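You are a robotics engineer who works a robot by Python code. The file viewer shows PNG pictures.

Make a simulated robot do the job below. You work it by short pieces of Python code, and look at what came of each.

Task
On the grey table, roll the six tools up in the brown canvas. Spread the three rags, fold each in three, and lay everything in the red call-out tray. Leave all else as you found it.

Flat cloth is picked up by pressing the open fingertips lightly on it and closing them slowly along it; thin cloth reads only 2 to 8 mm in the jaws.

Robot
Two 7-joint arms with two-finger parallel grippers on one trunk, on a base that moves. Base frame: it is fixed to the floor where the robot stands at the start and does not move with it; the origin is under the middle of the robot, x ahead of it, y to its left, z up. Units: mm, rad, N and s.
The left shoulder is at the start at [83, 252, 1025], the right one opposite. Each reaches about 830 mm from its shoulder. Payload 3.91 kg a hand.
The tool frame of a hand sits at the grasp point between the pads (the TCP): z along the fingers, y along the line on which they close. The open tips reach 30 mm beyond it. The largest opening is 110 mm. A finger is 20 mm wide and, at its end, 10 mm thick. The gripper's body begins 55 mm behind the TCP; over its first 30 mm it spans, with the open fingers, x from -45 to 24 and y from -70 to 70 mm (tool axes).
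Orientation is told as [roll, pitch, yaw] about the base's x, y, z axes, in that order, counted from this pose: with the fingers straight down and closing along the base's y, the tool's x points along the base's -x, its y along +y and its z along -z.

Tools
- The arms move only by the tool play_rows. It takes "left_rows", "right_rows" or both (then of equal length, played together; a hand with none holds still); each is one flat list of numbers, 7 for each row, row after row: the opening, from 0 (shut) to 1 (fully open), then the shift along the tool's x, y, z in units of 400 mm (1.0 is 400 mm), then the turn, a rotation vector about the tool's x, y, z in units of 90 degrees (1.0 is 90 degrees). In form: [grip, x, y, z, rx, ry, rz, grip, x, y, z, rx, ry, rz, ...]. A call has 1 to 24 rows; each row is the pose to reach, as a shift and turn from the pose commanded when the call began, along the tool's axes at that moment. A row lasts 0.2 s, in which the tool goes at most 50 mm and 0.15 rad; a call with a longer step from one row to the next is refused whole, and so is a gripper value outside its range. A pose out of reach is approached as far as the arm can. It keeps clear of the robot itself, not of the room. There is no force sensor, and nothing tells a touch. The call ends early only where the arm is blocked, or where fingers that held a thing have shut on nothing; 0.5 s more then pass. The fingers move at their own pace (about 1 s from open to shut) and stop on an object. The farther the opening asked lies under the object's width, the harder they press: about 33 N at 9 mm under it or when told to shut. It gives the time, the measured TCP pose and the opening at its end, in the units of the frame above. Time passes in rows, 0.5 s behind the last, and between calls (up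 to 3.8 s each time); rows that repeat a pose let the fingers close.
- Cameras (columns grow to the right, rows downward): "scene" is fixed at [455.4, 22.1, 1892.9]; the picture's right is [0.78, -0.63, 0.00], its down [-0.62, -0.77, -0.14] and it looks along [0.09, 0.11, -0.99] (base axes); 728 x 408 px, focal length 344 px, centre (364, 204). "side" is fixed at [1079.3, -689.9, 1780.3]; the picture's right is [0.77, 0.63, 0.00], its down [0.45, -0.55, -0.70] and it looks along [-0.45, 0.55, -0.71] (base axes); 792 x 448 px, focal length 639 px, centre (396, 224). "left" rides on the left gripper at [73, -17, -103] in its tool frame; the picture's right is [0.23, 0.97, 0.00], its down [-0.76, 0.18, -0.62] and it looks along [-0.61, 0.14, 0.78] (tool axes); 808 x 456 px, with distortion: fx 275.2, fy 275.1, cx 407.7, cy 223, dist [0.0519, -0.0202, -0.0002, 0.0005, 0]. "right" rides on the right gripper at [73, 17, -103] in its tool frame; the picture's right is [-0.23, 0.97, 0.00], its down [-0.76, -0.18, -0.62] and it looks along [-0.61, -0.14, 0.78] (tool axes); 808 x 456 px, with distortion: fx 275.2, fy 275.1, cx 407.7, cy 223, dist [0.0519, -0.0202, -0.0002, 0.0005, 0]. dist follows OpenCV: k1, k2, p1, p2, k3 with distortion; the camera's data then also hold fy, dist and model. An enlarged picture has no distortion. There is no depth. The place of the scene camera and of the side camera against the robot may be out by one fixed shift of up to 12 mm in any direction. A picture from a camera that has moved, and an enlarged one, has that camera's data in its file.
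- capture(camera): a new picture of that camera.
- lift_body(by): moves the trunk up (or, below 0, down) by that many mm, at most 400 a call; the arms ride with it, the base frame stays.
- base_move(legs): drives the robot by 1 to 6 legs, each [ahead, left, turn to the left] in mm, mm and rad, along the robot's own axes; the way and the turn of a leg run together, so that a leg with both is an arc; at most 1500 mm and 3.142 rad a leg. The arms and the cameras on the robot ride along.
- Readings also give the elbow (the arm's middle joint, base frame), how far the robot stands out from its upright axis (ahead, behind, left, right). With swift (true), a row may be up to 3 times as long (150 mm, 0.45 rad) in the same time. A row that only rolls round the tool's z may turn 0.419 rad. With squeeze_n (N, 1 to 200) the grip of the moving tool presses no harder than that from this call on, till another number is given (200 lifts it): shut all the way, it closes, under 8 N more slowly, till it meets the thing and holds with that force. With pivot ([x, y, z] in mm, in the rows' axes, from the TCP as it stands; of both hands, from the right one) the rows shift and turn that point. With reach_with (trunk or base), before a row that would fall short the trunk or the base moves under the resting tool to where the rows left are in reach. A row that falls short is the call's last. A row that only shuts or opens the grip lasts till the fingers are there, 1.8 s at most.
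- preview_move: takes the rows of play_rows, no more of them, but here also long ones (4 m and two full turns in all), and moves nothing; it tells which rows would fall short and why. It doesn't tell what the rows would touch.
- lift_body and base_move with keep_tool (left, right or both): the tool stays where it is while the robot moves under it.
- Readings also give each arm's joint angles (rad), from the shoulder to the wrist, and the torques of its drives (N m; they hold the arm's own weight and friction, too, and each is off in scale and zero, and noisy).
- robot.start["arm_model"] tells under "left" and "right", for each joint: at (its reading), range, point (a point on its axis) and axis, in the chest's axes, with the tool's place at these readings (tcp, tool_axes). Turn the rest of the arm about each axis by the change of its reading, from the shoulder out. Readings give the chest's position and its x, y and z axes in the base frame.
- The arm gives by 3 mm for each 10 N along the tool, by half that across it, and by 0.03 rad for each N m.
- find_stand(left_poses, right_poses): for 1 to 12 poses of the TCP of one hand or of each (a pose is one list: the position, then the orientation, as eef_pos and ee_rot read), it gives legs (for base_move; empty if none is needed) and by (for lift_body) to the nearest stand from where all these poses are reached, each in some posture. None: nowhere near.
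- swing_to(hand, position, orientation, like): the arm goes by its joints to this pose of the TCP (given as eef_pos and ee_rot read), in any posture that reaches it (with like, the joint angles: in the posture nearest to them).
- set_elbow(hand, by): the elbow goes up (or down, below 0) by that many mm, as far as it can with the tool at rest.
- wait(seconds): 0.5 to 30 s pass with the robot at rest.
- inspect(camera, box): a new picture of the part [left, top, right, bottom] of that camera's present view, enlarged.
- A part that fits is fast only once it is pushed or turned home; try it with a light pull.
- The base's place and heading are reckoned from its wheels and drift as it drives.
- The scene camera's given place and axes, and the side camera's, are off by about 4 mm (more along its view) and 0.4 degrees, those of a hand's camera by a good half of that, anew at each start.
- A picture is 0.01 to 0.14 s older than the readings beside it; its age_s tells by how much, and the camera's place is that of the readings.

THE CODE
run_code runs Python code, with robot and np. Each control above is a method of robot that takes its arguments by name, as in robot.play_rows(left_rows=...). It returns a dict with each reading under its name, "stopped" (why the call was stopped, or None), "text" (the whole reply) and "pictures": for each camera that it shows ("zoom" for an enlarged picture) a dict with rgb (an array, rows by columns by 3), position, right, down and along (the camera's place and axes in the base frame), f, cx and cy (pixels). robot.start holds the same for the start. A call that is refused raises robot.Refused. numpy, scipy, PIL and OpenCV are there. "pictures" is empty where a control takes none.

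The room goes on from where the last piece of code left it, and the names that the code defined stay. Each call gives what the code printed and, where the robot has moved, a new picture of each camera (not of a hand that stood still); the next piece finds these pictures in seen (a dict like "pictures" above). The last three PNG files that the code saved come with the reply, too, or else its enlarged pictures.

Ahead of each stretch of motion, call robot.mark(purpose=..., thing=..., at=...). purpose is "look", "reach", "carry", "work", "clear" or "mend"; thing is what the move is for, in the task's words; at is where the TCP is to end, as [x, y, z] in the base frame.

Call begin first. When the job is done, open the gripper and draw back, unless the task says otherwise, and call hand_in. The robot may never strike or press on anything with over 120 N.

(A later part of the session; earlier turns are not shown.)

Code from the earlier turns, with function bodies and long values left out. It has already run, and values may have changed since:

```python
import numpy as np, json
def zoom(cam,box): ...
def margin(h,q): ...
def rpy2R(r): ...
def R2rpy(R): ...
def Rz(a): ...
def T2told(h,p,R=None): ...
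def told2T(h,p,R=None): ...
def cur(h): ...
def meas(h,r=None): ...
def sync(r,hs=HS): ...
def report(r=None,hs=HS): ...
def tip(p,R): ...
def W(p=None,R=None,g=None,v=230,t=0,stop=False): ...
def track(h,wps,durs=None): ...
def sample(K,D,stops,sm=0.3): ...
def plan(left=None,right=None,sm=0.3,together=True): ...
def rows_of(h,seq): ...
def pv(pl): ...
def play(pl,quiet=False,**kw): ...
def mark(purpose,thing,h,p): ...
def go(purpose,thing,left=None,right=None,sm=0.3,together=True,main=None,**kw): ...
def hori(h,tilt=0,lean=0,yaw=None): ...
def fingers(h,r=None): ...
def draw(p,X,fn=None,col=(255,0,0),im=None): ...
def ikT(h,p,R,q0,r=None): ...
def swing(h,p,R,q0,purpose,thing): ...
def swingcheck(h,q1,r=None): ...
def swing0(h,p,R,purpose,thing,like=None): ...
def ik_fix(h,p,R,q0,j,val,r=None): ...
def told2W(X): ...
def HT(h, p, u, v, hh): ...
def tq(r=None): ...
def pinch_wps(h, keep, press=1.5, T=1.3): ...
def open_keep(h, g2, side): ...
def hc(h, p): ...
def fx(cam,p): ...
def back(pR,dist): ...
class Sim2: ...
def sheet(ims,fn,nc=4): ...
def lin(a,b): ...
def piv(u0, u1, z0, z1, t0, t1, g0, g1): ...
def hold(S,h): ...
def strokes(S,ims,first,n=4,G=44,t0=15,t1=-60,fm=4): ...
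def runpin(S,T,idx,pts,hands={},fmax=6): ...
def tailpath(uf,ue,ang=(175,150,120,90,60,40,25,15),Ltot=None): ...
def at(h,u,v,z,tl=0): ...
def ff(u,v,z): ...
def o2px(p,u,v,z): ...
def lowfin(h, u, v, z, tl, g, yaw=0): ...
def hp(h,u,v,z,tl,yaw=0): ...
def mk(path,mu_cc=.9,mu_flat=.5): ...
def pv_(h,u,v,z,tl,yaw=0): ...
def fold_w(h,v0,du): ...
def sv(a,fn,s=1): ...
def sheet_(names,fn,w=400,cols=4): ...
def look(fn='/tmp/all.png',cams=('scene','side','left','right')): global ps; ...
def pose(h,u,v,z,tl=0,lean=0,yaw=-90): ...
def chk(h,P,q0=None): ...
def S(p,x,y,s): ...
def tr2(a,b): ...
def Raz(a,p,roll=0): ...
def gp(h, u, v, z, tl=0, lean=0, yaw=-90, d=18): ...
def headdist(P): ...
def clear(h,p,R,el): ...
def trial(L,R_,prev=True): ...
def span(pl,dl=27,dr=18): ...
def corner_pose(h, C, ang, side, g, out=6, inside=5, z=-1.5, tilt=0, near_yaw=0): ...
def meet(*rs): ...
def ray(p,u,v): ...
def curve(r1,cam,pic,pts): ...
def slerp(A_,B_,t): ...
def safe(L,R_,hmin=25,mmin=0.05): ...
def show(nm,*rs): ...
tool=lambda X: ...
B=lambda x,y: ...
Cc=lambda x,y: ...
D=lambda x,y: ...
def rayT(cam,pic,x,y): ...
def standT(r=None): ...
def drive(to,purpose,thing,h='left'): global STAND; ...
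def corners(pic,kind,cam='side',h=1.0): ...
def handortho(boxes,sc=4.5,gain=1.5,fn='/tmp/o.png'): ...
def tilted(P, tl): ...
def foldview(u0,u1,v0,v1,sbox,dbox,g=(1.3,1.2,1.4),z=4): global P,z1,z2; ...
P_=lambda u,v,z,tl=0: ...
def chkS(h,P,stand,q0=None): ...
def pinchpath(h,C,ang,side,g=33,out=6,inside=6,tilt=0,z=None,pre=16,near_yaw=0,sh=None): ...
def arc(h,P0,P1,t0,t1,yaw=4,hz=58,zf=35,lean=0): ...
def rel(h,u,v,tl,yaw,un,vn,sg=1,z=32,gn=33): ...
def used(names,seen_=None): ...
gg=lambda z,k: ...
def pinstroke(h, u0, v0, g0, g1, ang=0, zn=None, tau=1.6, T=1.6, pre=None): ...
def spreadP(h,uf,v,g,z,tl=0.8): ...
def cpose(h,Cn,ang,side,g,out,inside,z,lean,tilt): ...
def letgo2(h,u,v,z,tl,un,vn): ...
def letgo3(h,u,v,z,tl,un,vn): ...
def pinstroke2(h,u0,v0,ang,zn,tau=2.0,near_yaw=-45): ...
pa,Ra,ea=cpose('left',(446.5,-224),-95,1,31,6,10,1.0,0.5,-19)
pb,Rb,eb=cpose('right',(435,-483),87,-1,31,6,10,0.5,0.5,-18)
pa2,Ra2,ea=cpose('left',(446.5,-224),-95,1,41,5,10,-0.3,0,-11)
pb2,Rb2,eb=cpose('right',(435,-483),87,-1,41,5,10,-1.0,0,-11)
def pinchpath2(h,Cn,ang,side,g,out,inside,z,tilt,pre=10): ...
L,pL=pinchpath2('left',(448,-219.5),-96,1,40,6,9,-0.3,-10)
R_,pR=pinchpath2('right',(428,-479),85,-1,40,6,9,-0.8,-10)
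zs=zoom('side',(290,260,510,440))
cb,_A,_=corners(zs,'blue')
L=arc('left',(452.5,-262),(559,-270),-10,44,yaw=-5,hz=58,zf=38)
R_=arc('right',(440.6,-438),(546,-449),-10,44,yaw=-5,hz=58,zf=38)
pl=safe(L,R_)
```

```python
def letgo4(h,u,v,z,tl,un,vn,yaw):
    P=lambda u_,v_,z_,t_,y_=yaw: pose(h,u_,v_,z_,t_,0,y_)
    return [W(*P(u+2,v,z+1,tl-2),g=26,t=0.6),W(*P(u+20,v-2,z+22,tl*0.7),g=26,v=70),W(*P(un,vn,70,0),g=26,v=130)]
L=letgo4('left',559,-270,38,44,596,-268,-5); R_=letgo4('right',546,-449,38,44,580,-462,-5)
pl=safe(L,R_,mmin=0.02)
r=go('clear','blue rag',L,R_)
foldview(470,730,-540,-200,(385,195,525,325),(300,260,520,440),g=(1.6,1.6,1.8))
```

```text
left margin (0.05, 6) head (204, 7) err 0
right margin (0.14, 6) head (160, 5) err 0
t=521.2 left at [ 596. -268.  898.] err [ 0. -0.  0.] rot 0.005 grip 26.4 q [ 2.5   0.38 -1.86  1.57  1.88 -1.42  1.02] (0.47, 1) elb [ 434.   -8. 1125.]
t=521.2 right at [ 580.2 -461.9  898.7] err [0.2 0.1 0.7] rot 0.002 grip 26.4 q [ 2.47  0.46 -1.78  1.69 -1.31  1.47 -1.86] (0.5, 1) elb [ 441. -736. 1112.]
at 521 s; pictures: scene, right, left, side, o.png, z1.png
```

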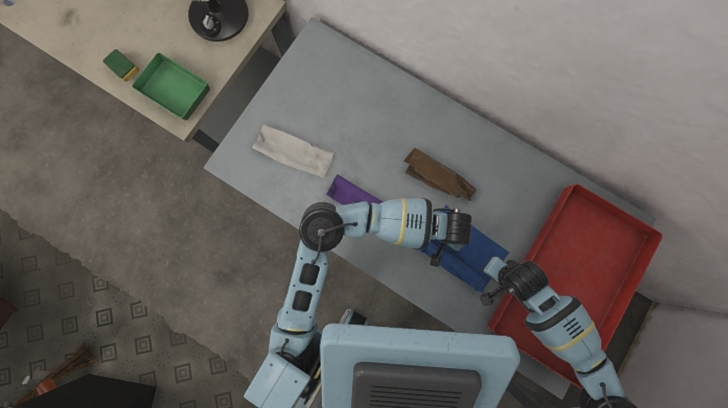

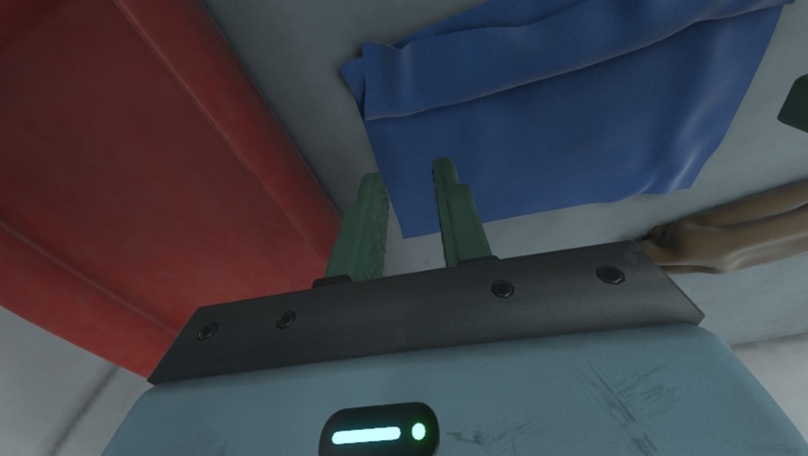

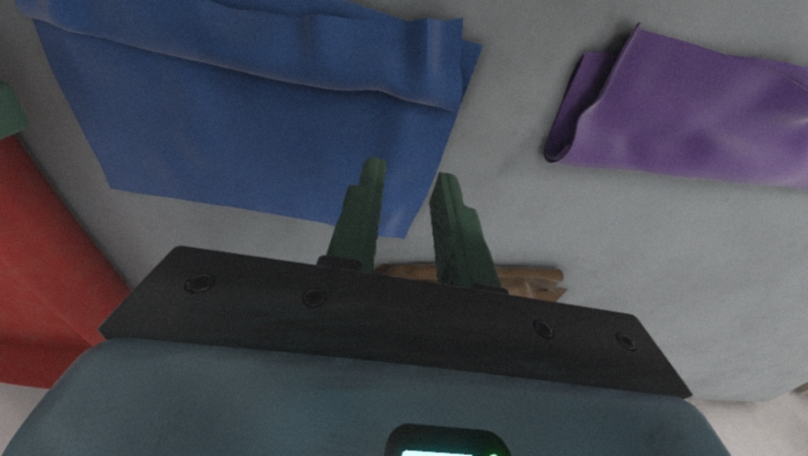

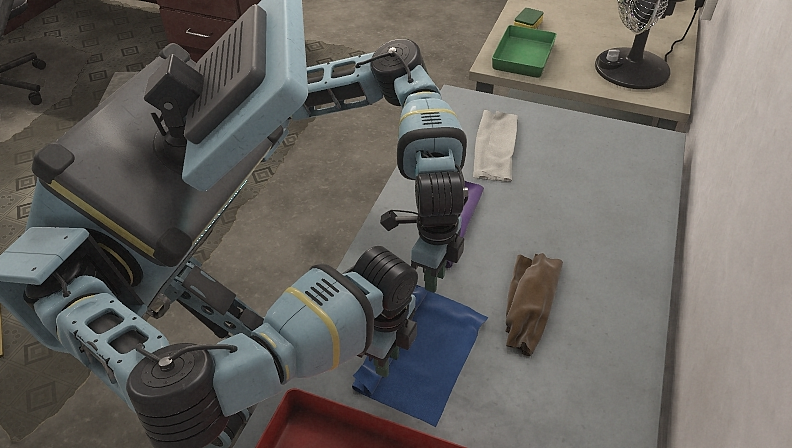

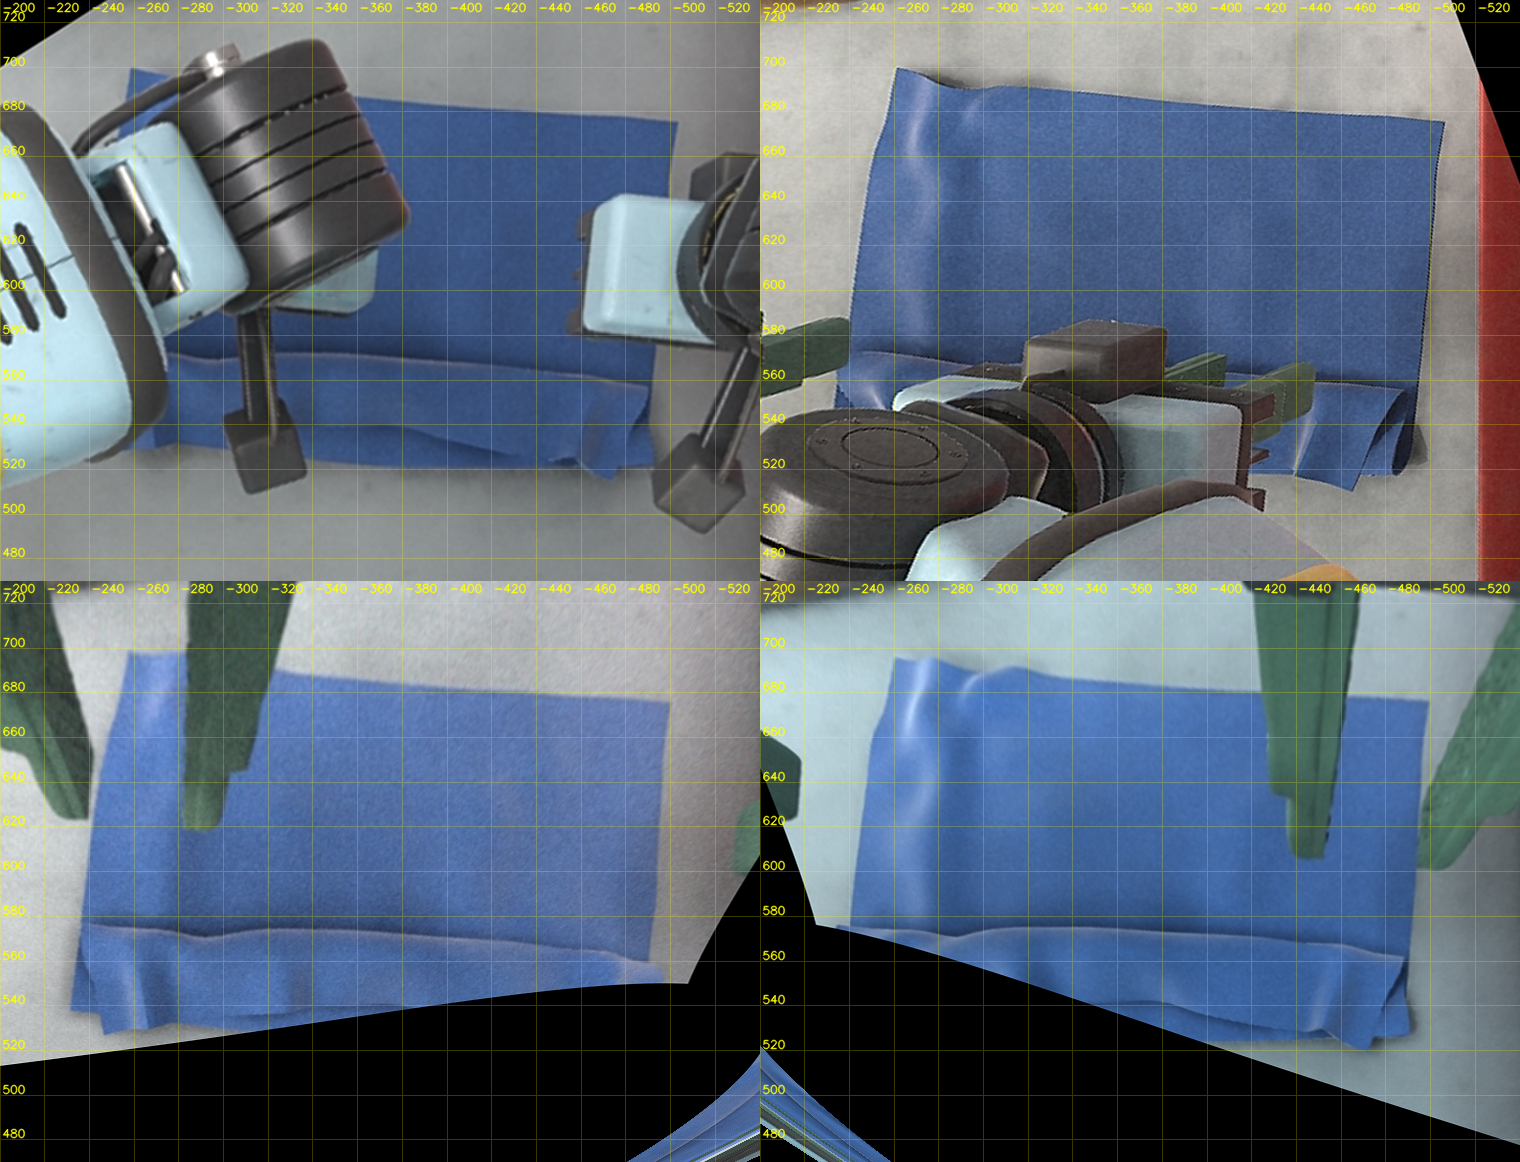

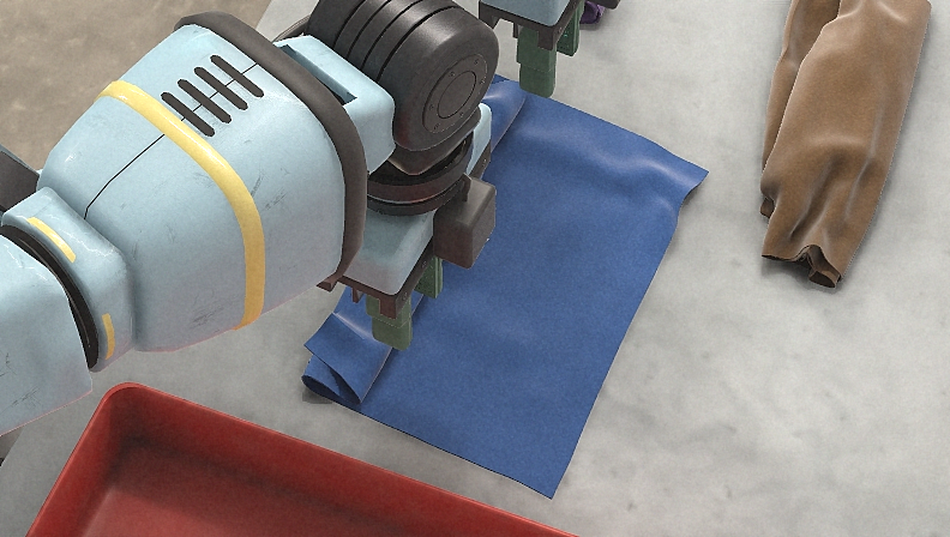

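```python
L=[W(*pose('left',540,-260,62,0,0,-55),g=14,v=130),W(*pose('left',503,-256,36,-2,0,-95),g=5,v=110)]
R_=[W(*pose('right',526,-462,62,0,0,-55),g=14,v=130),W(*pose('right',490,-459,36,-2,0,-95),g=5,v=110)]
pl=safe(L,R_)
r=go('reach','blue rag',L,R_)
z1=zoom('side',(330,350,410,410)); sv(gg(z1,1.9),'/tmp/z1.png',1.3)
z3=zoom('left',(380,40,660,240)); z4=zoom('right',(380,40,660,240)); sv(np.vstack([gg(z3,2.2),gg(z4,2.2)]),'/tmp/z3.png',1.3)
z2=zoom('scene',(405,225,505,305)); sv(gg(z2,1.6),'/tmp/z2.png',1.5)
```

```text
left margin (0.46, 6) head (192, 4) err 0
right margin (0.44, 4) head (128, 5) err 0
t=524.8 left at [ 501.6 -256.4  863.7] err [-0.4 -0.4 -0.3] rot 0.005 grip 4.8 q [ 2.44  0.53 -1.8   2.01  1.72 -1.38 -0.23] (0.5, 4) elb [ 420.   40. 1103.]
t=524.8 right at [ 488.7 -458.6  864.2] err [-0.3  0.4  0.2] rot 0.002 grip 4.8 q [ 2.6   0.5  -1.95  2.08 -1.34  1.25  0.  ] (0.37, 1) elb [ 425. -749. 1141.]
at 525 s; pictures: scene, right, left, side, z1.png, z3.png, z2.png
```

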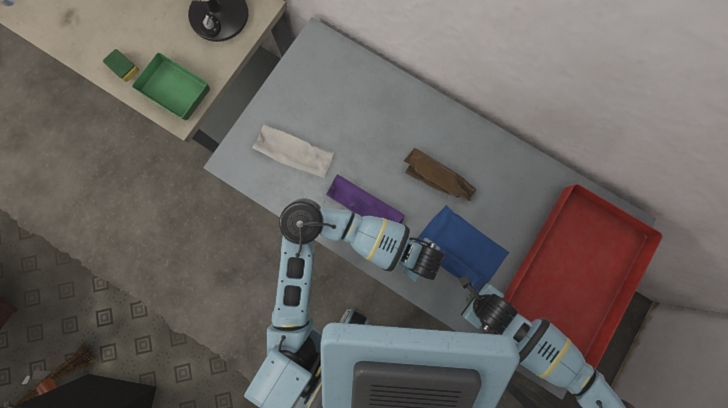

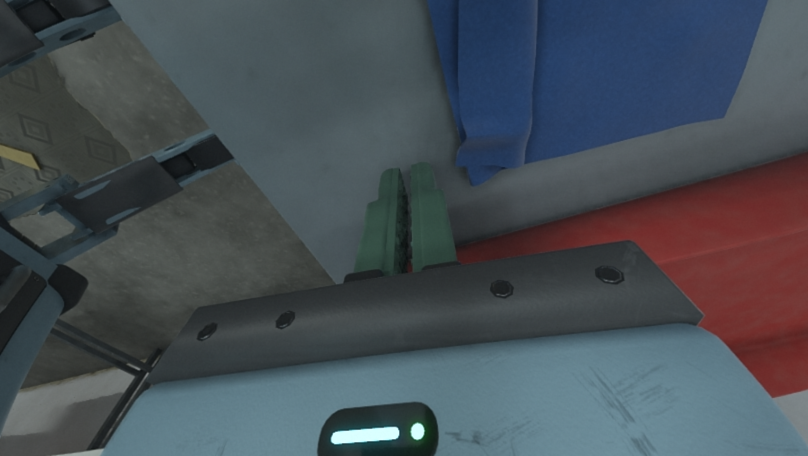

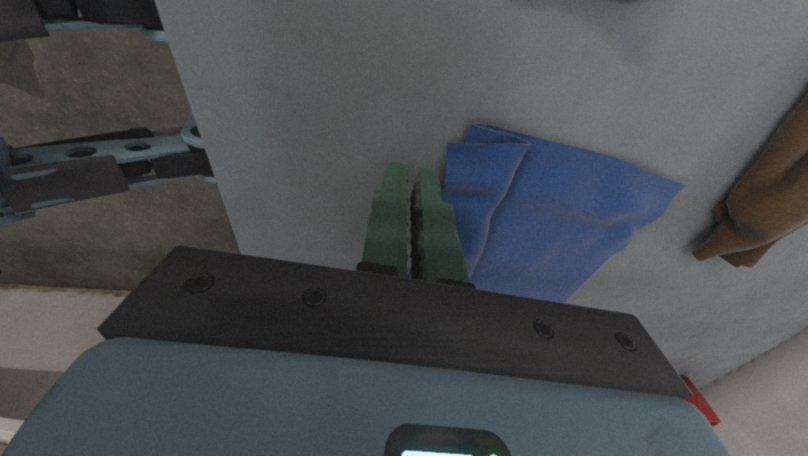

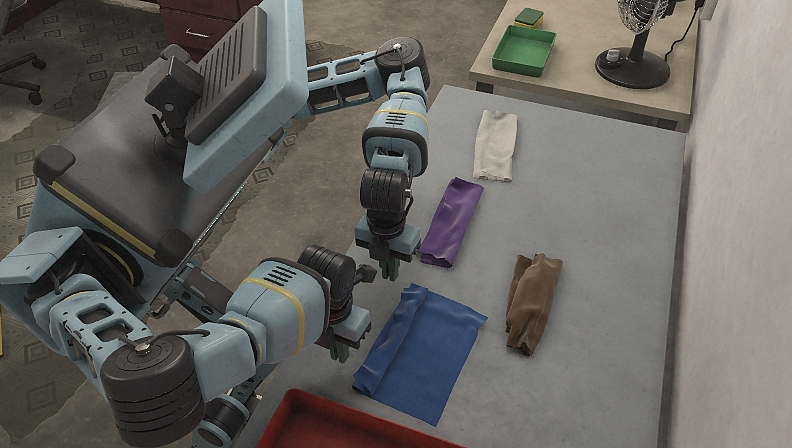

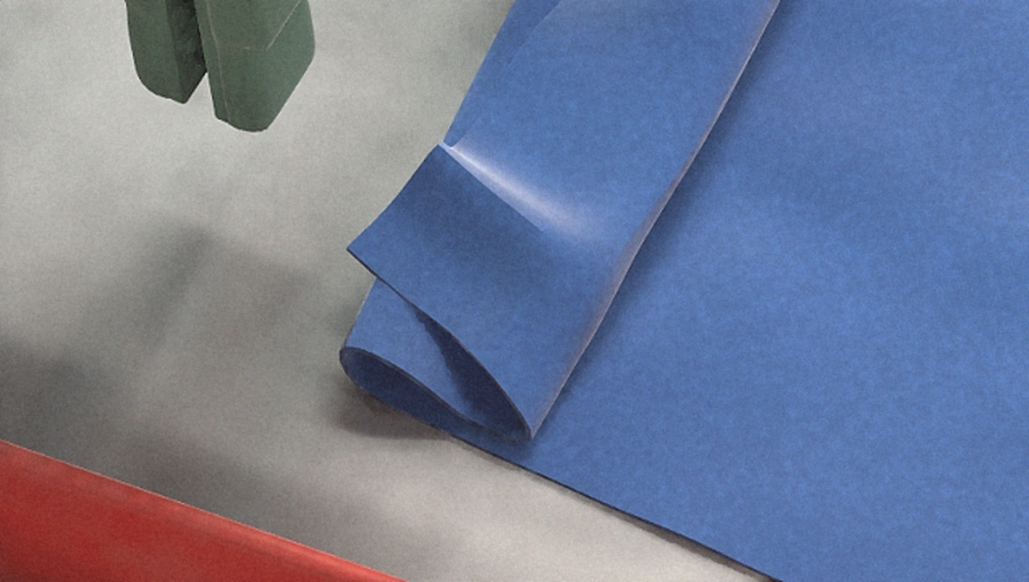

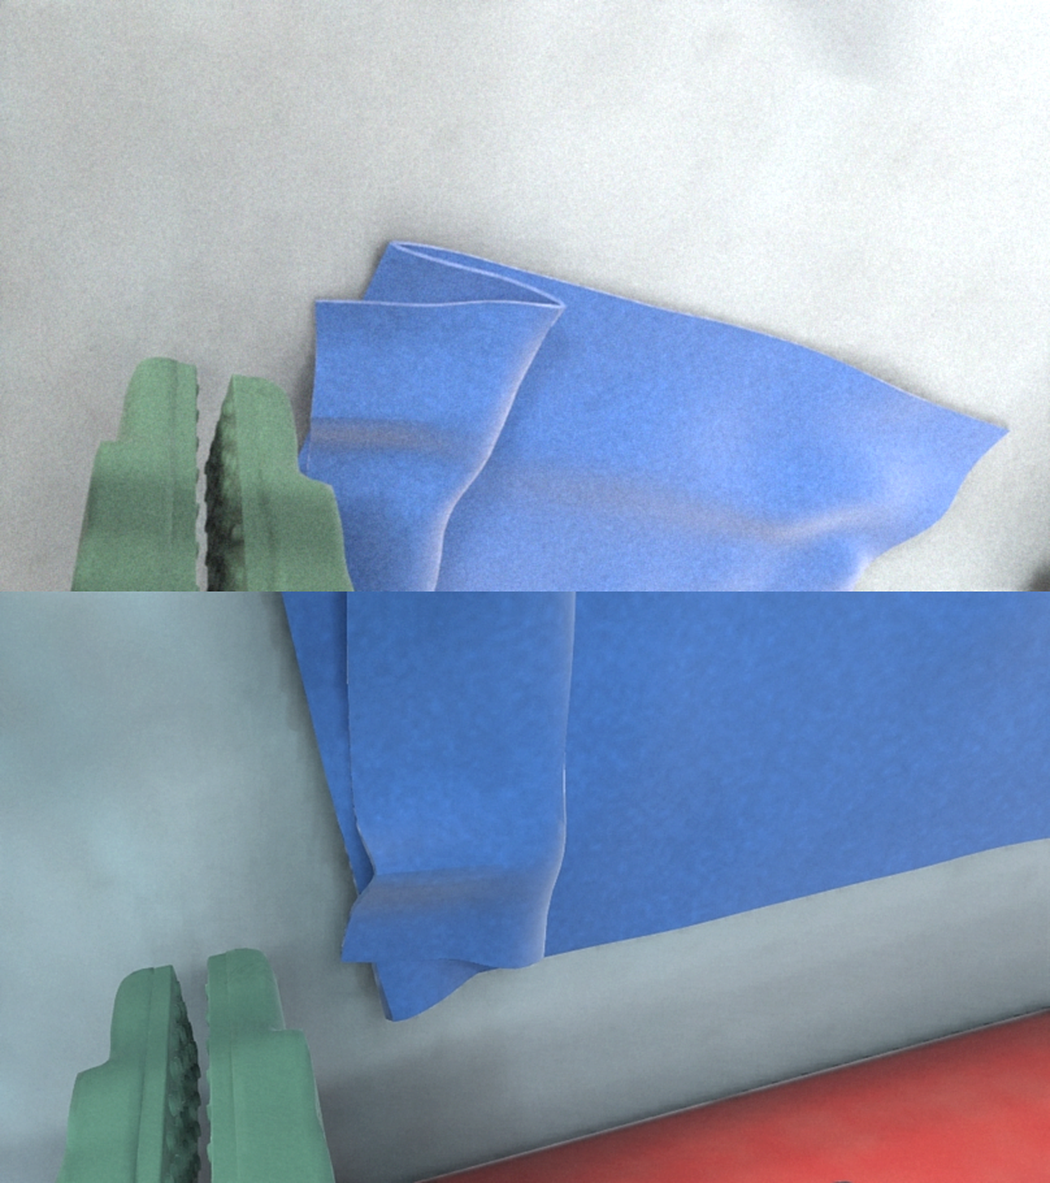

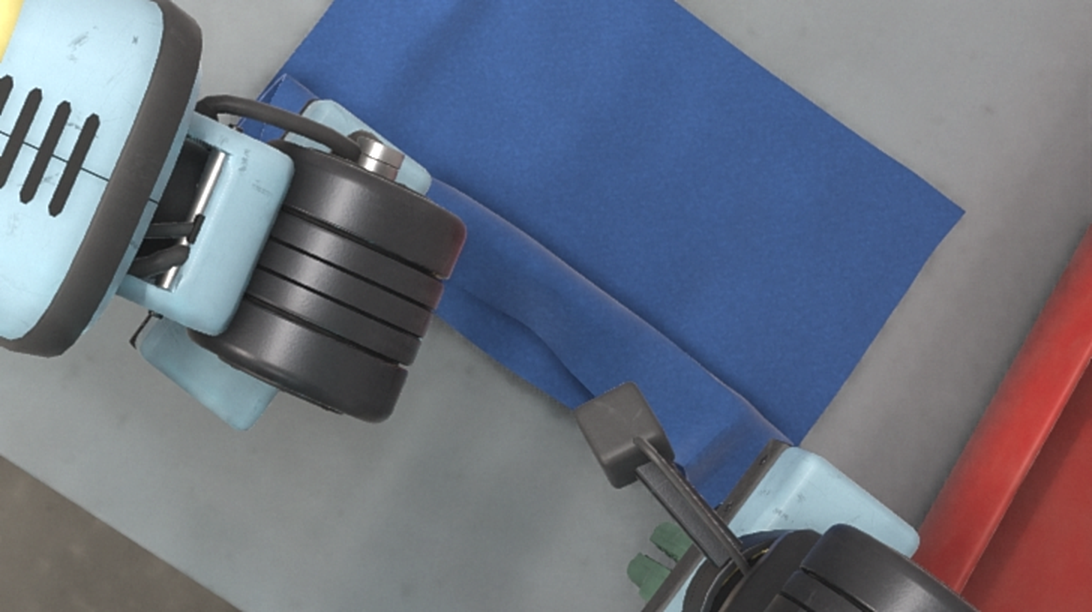

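```python
s1=lambda x,y: rayT('side',z1,x/1.3,y/1.3); hr=lambda x,y: rayT('right',z4,x/1.3,(y-592)/1.3); hl=lambda x,y: rayT('left',z3,x/1.3,y/1.3)
show('R corner',s1(347,249),hr(343,961)); show('R ridge',s1(441,145),hr(374,876)); show('R loop top',s1(345,349),hr(392,1020)); show('R S',s1(532,437),hr(545,957))
z5=zoom('side',(375,270,455,330)); sv(gg(z5,1.9),'/tmp/z1.png',1.3)
```

```text
R corner [ 516. -472.   17.] 1.7
R ridge [ 525. -452.   27.] 0.7
R loop top [ 523. -490.   16.] 1.7
R S [ 559. -490.    9.] 1.6
at 525 s; pictures: z1.png
```

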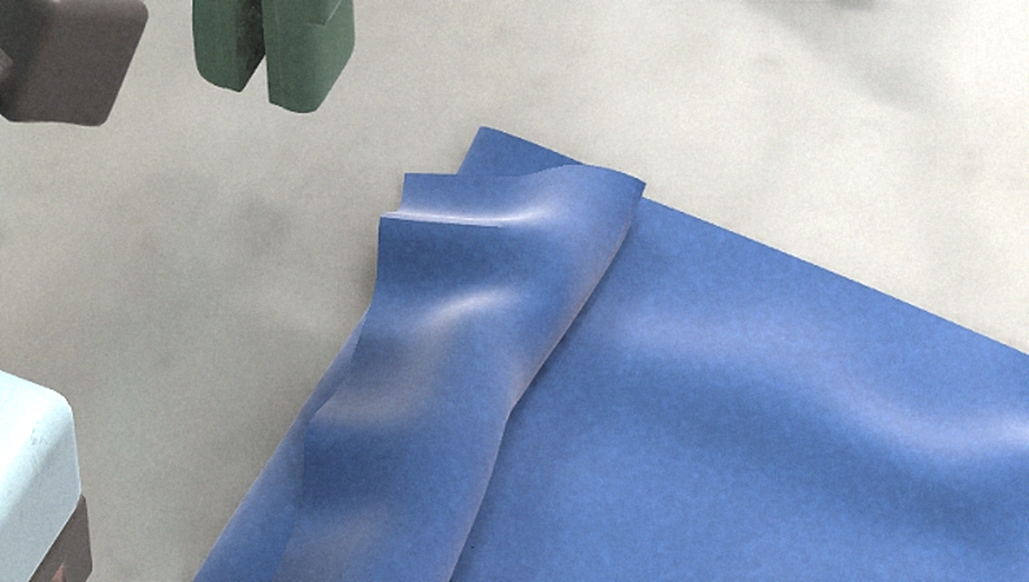

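```python
s5=lambda x,y: rayT('side',z5,x/1.3,y/1.3)
show('L corner',s5(405,174),hl(316,300)); show('L ridge',s5(381,217),hl(311,428)); show('L crease',s5(483,127),hl(391,242)); show('L S',s5(645,183),hl(565,306))
```

```text
L corner [ 527. -248.    2.] 1.1
L ridge [ 530. -270.   15.] 0.7
L crease [ 538. -233.    5.] 1.1
L S [ 575. -239.   10.] 1.4
at 525 s; pictures: none, as the robot has not moved
```

```python
PL=pinstroke2('left',558,-266,-3,0.0,tau=1.8,near_yaw=-90); PR=pinstroke2('right',545,-461,-6,-0.7,tau=1.8,near_yaw=-90)
L=[W(*PL(5,10,-50),g=5,v=70),W(*PL(5,9,-20),g=5,v=50),W(*PL(5,8,-2),g=5,v=50),W(*PL(5),g=5,v=30,stop=True)]
R_=[W(*PR(5,18,-50),g=5,v=70),W(*PR(5,17.5,-20),g=5,v=50),W(*PR(5,15,-2),g=5,v=50),W(*PR(5),g=5,v=30,stop=True)]
pl=safe(L,R_)
r=go('work','blue rag',L,R_)
z1=zoom('side',(330,270,490,420)); sv(gg(z1,1.9),'/tmp/z1.png',1.6)
```

```text
left margin (0.51, 4) head (196, 5) err 0
right margin (0.45, 4) head (126, 5) err 0
t=527.4 left at [ 559.1 -266.7  830. ] err [-0.4 -0.6  1.8] rot 0.006 grip 4.6 q [ 2.36  0.45 -1.84  1.77  1.67 -1.35 -0.34] (0.61, 1) elb [ 437.   14. 1080.]
t=527.4 right at [ 546.2 -461.1  828.7] err [-0.3  0.1  1.2] rot 0.006 grip 4.8 q [ 2.5   0.46 -2.    1.87 -1.38  1.22 -0.14] (0.46, 1) elb [ 440. -737. 1115.]
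at 527 s; pictures: scene, right, left, side, z1.png
```

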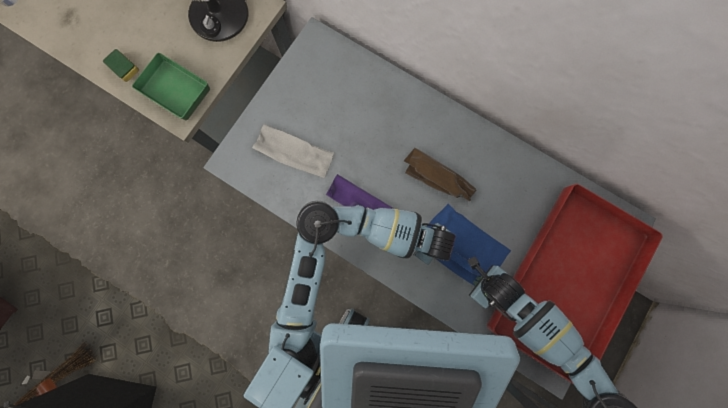

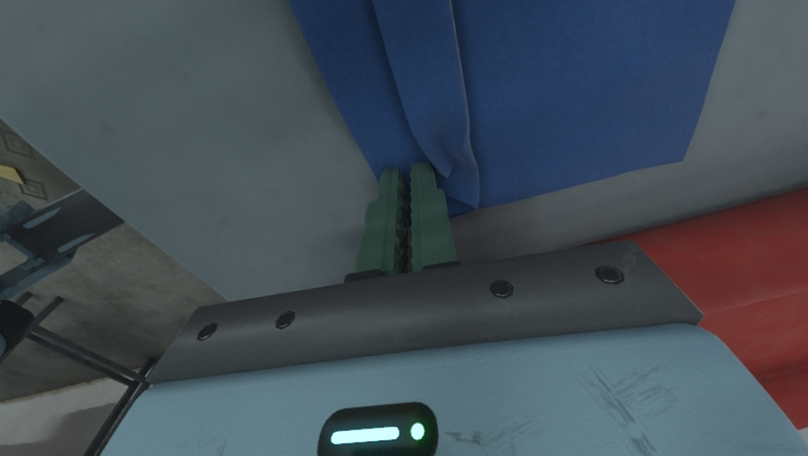

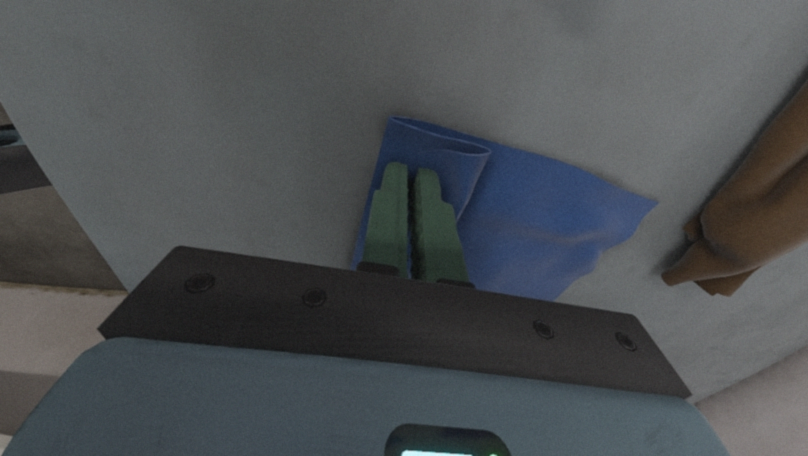

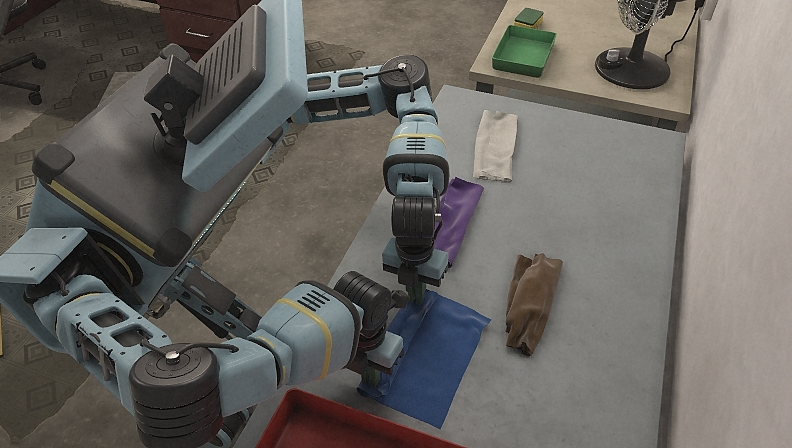

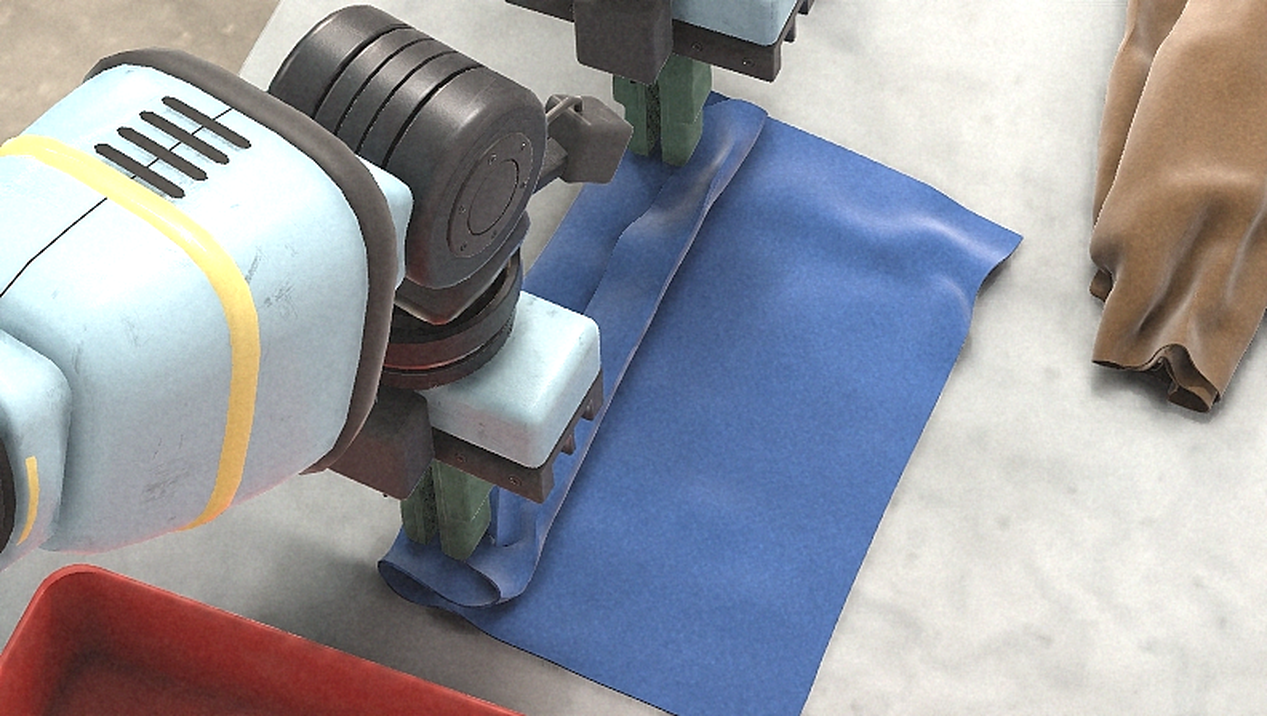

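```python
z3=zoom('left',(330,90,530,230)); z4=zoom('right',(330,90,530,230)); sv(np.vstack([gg(z3,2.6),gg(z4,2.6)]),'/tmp/z3.png',1.3)
z5=zoom('side',(385,275,455,328)); sv(gg(z5,2.1),'/tmp/z1.png',1.3)
```

```text
at 527 s; pictures: z3.png, z1.png
```

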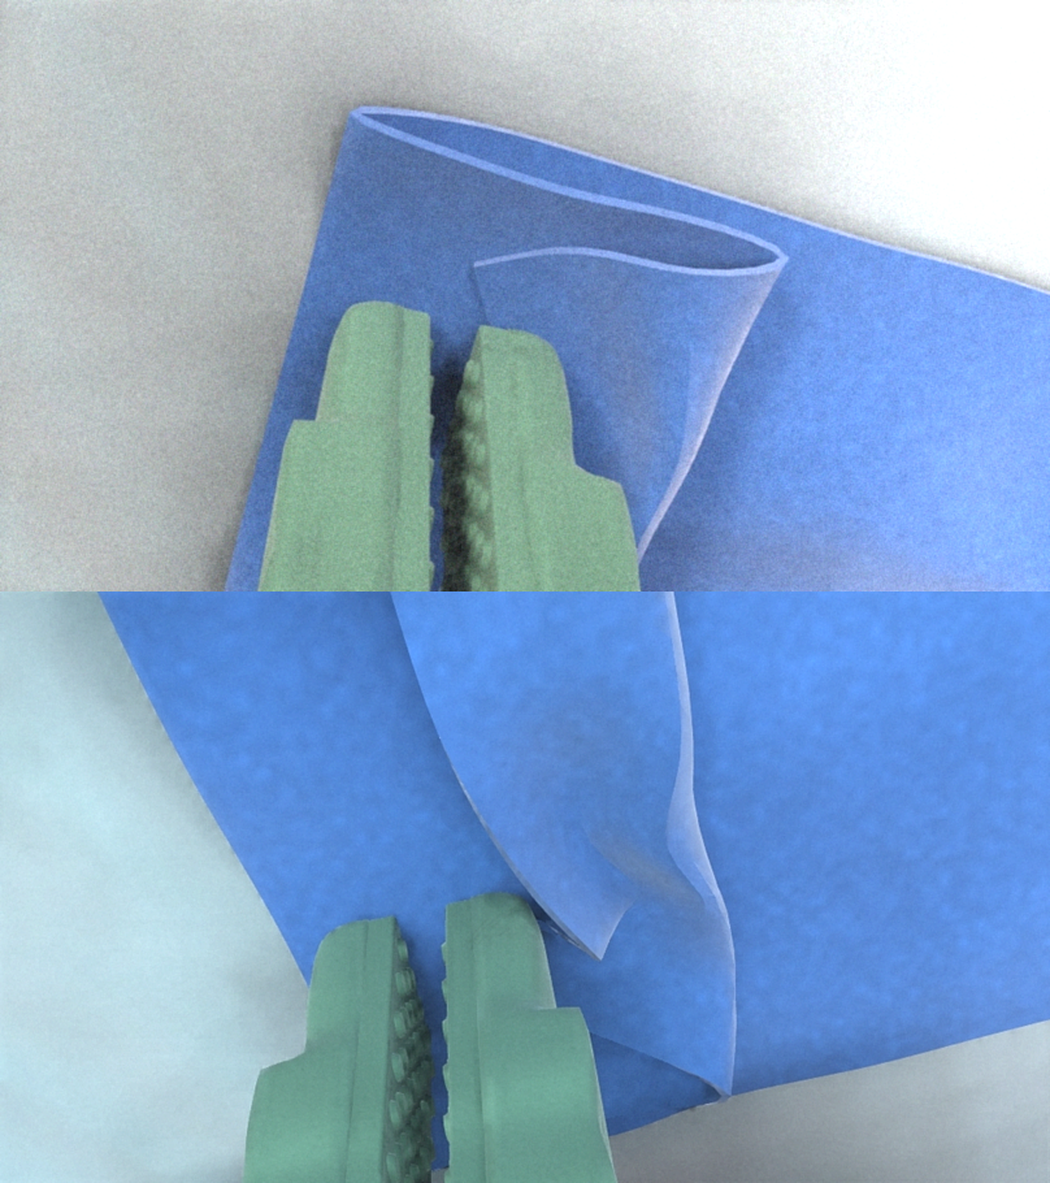

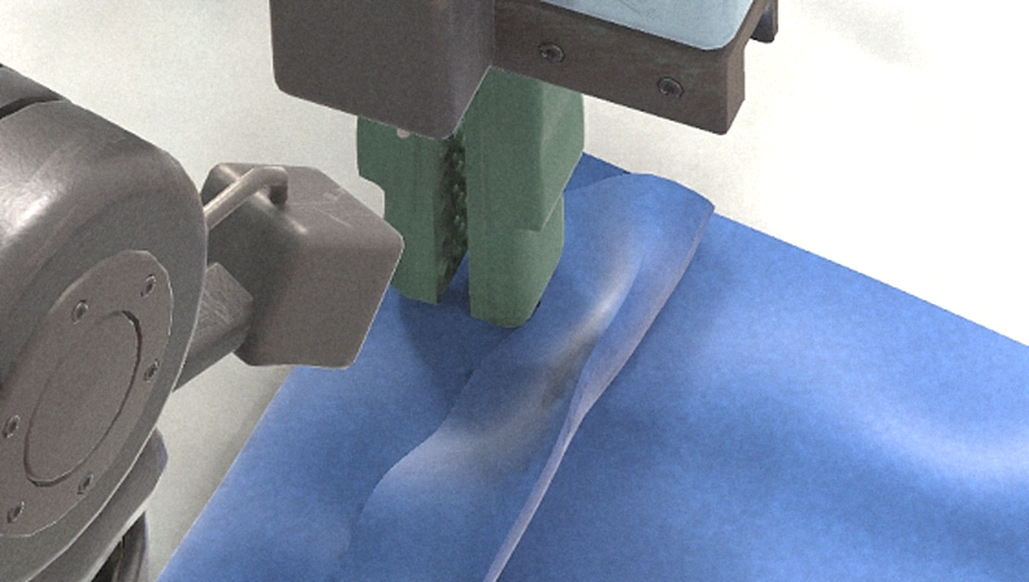

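```python
PLa=pinstroke2('left',558,-266,-1,-0.8,tau=3.2,near_yaw=-90); PRa=pinstroke2('right',545,-461,-7,-1.5,tau=3.0,near_yaw=-90)
PL=pinstroke2('left',558,-266,1,-0.8,tau=1.6,near_yaw=-90); PR=pinstroke2('right',545,-461,-8,-1.5,tau=1.6,near_yaw=-90)
L=[W(*PLa(20),g=20,t=0.5),W(*PL(86),g=86,t=1.5,stop=True),W(*PL(86,22),g=86,v=70),W(*pose('left',620,-272,62,0,0,-50),g=60,v=110),W(*pose('left',650,-280,62,0,0,-5),g=40,v=110)]
R_=[W(*PRa(20),g=20,t=0.5),W(*PR(90),g=90,t=1.5,stop=True),W(*PR(90,22),g=90,v=70),W(*pose('right',610,-468,66,0,0,-50),g=60,v=110),W(*pose('right',636,-474,66,0,0,-5),g=40,v=110)]
pl=safe(L,R_)
r=go('work','blue rag',L,R_)
foldview(470,730,-540,-200,(385,195,525,325),(300,260,520,440),g=(1.6,1.6,1.8))
```

```text
left margin (0.45, 6) head (211, 7) err 0
right margin (0.46, 6) head (175, 5) err 0
t=533.7 left at [ 650.  -280.9  890.5] err [-0.  -0.9  0.5] rot 0.005 grip 40.3 q [ 2.45  0.25 -1.87  1.27  1.9  -1.44  0.86] (0.52, 1) elb [ 449.  -50. 1111.]
t=533.7 right at [ 635.9 -473.8  894. ] err [-0.1  0.2  0. ] rot 0.004 grip 40.1 q [ 2.44  0.41 -1.79  1.45 -1.32  1.49 -2.04] (0.52, 6) elb [ 451. -721. 1101.]
at 534 s; pictures: scene, right, left, side, o.png, z1.png
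```

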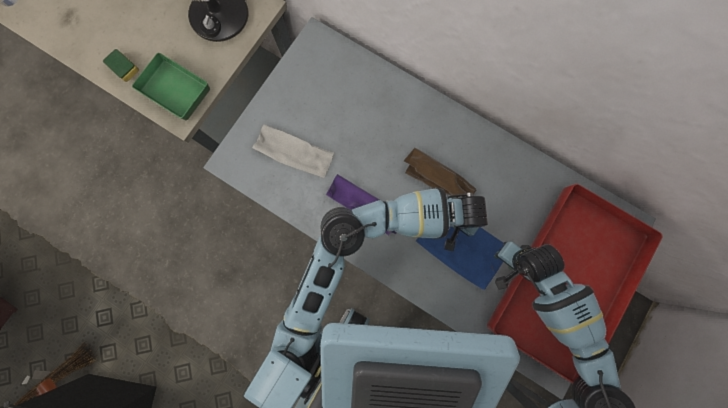

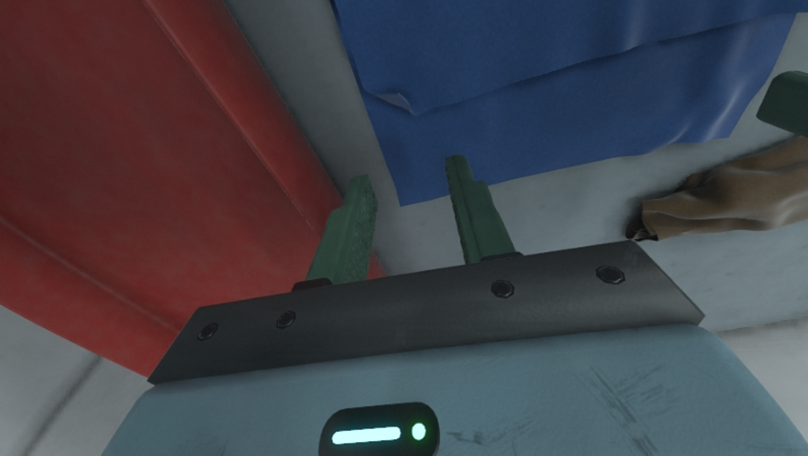

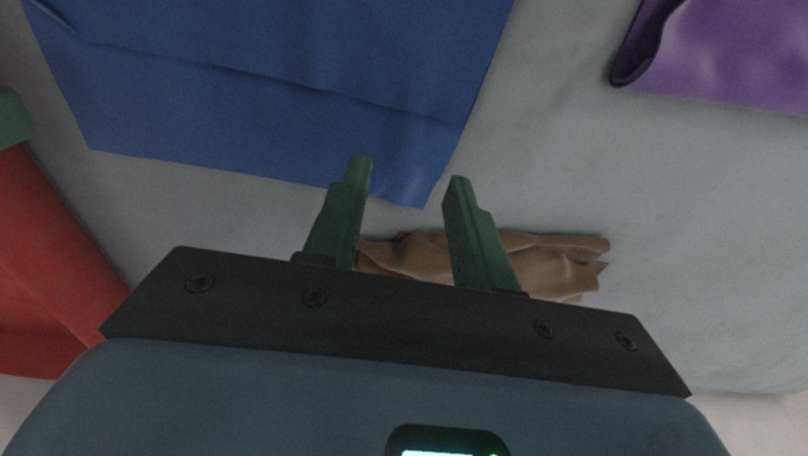

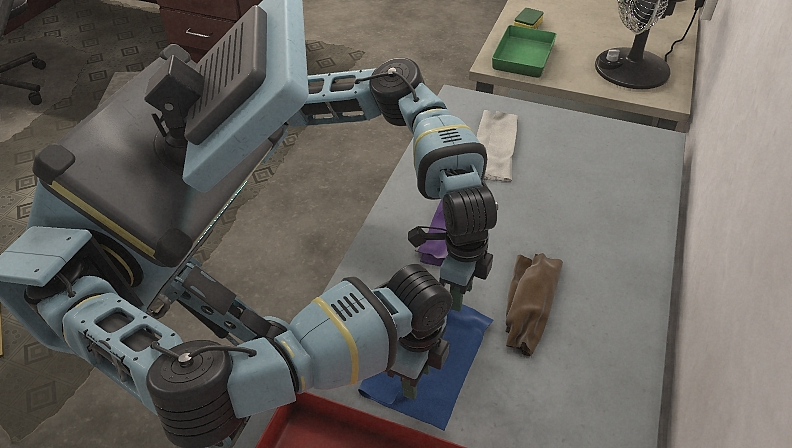

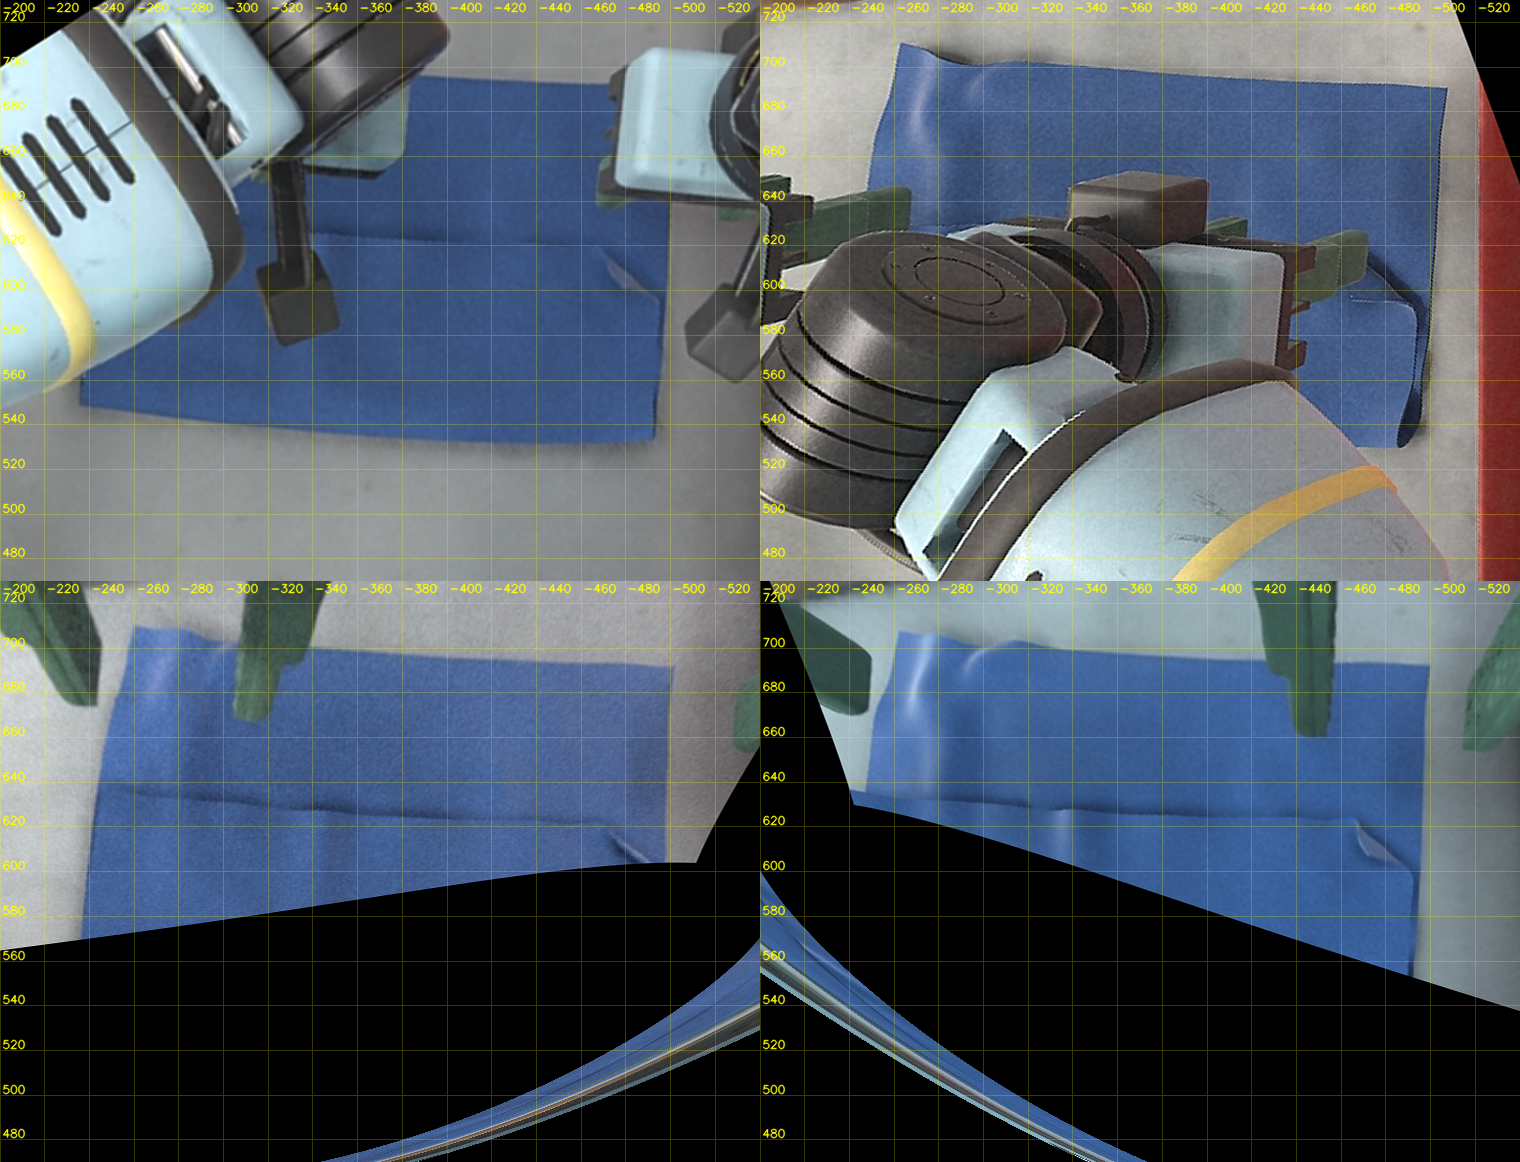

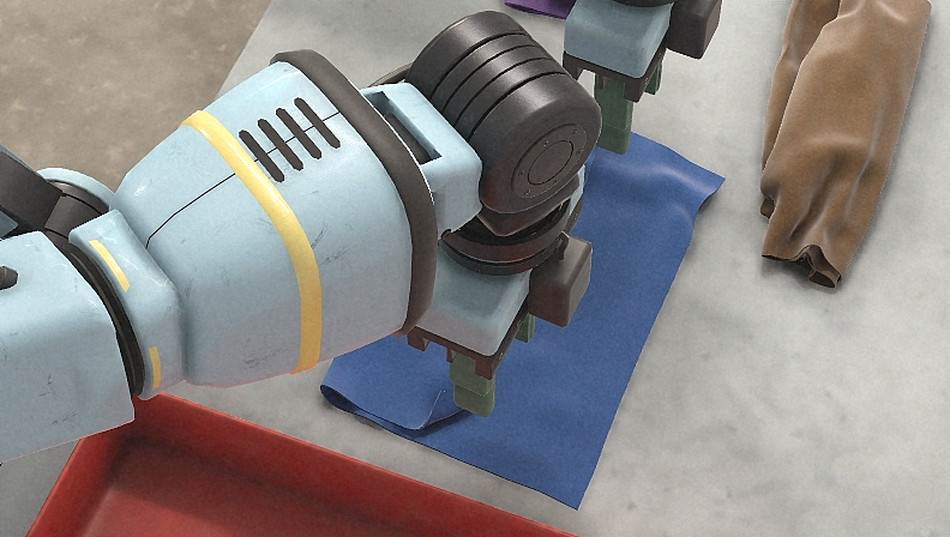

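```python
P_=lambda u,v,z,g=40: pose('right',u,v,z,0,0,-5)
R_=[W(*P_(600,-442,30),g=40,v=130),W(*P_(594,-440,9),g=40,v=70),W(*P_(612,-462,4),g=40,v=50),W(*P_(614,-464,0.5),g=40,t=0.4,stop=True),W(*P_(630,-468,24),g=40,v=90),W(*P_(676,-474,36),g=40,v=120)]
L=[W(*pose('left',694,-286,36,0,0,-5),g=40,v=60)]
pl=safe(L,R_)
r=go('work','blue rag',L,R_,main='right')
handortho({'left':(680,-290),'right':(660,-465)},gain=1.9)
```

```text
left margin (0.46, 6) head (202, 7) err 0
right margin (0.48, 6) head (189, 6) err 0
t=537.5 left at [ 694.1 -286.8  864.1] err [ 0.1 -0.8  0.1] rot 0.004 grip 40.3 q [ 2.35  0.13 -1.87  0.98  1.87 -1.45  0.71] (0.53, 2) elb [ 459.  -88. 1081.]
t=537.5 right at [ 676.1 -474.1  864.3] err [ 0.1 -0.1  0.3] rot 0.004 grip 40.1 q [ 2.35  0.33 -1.79  1.25 -1.35  1.47 -2.16] (0.53, 6) elb [ 462. -696. 1077.]
at 538 s; pictures: scene, right, left, side, o.png
```

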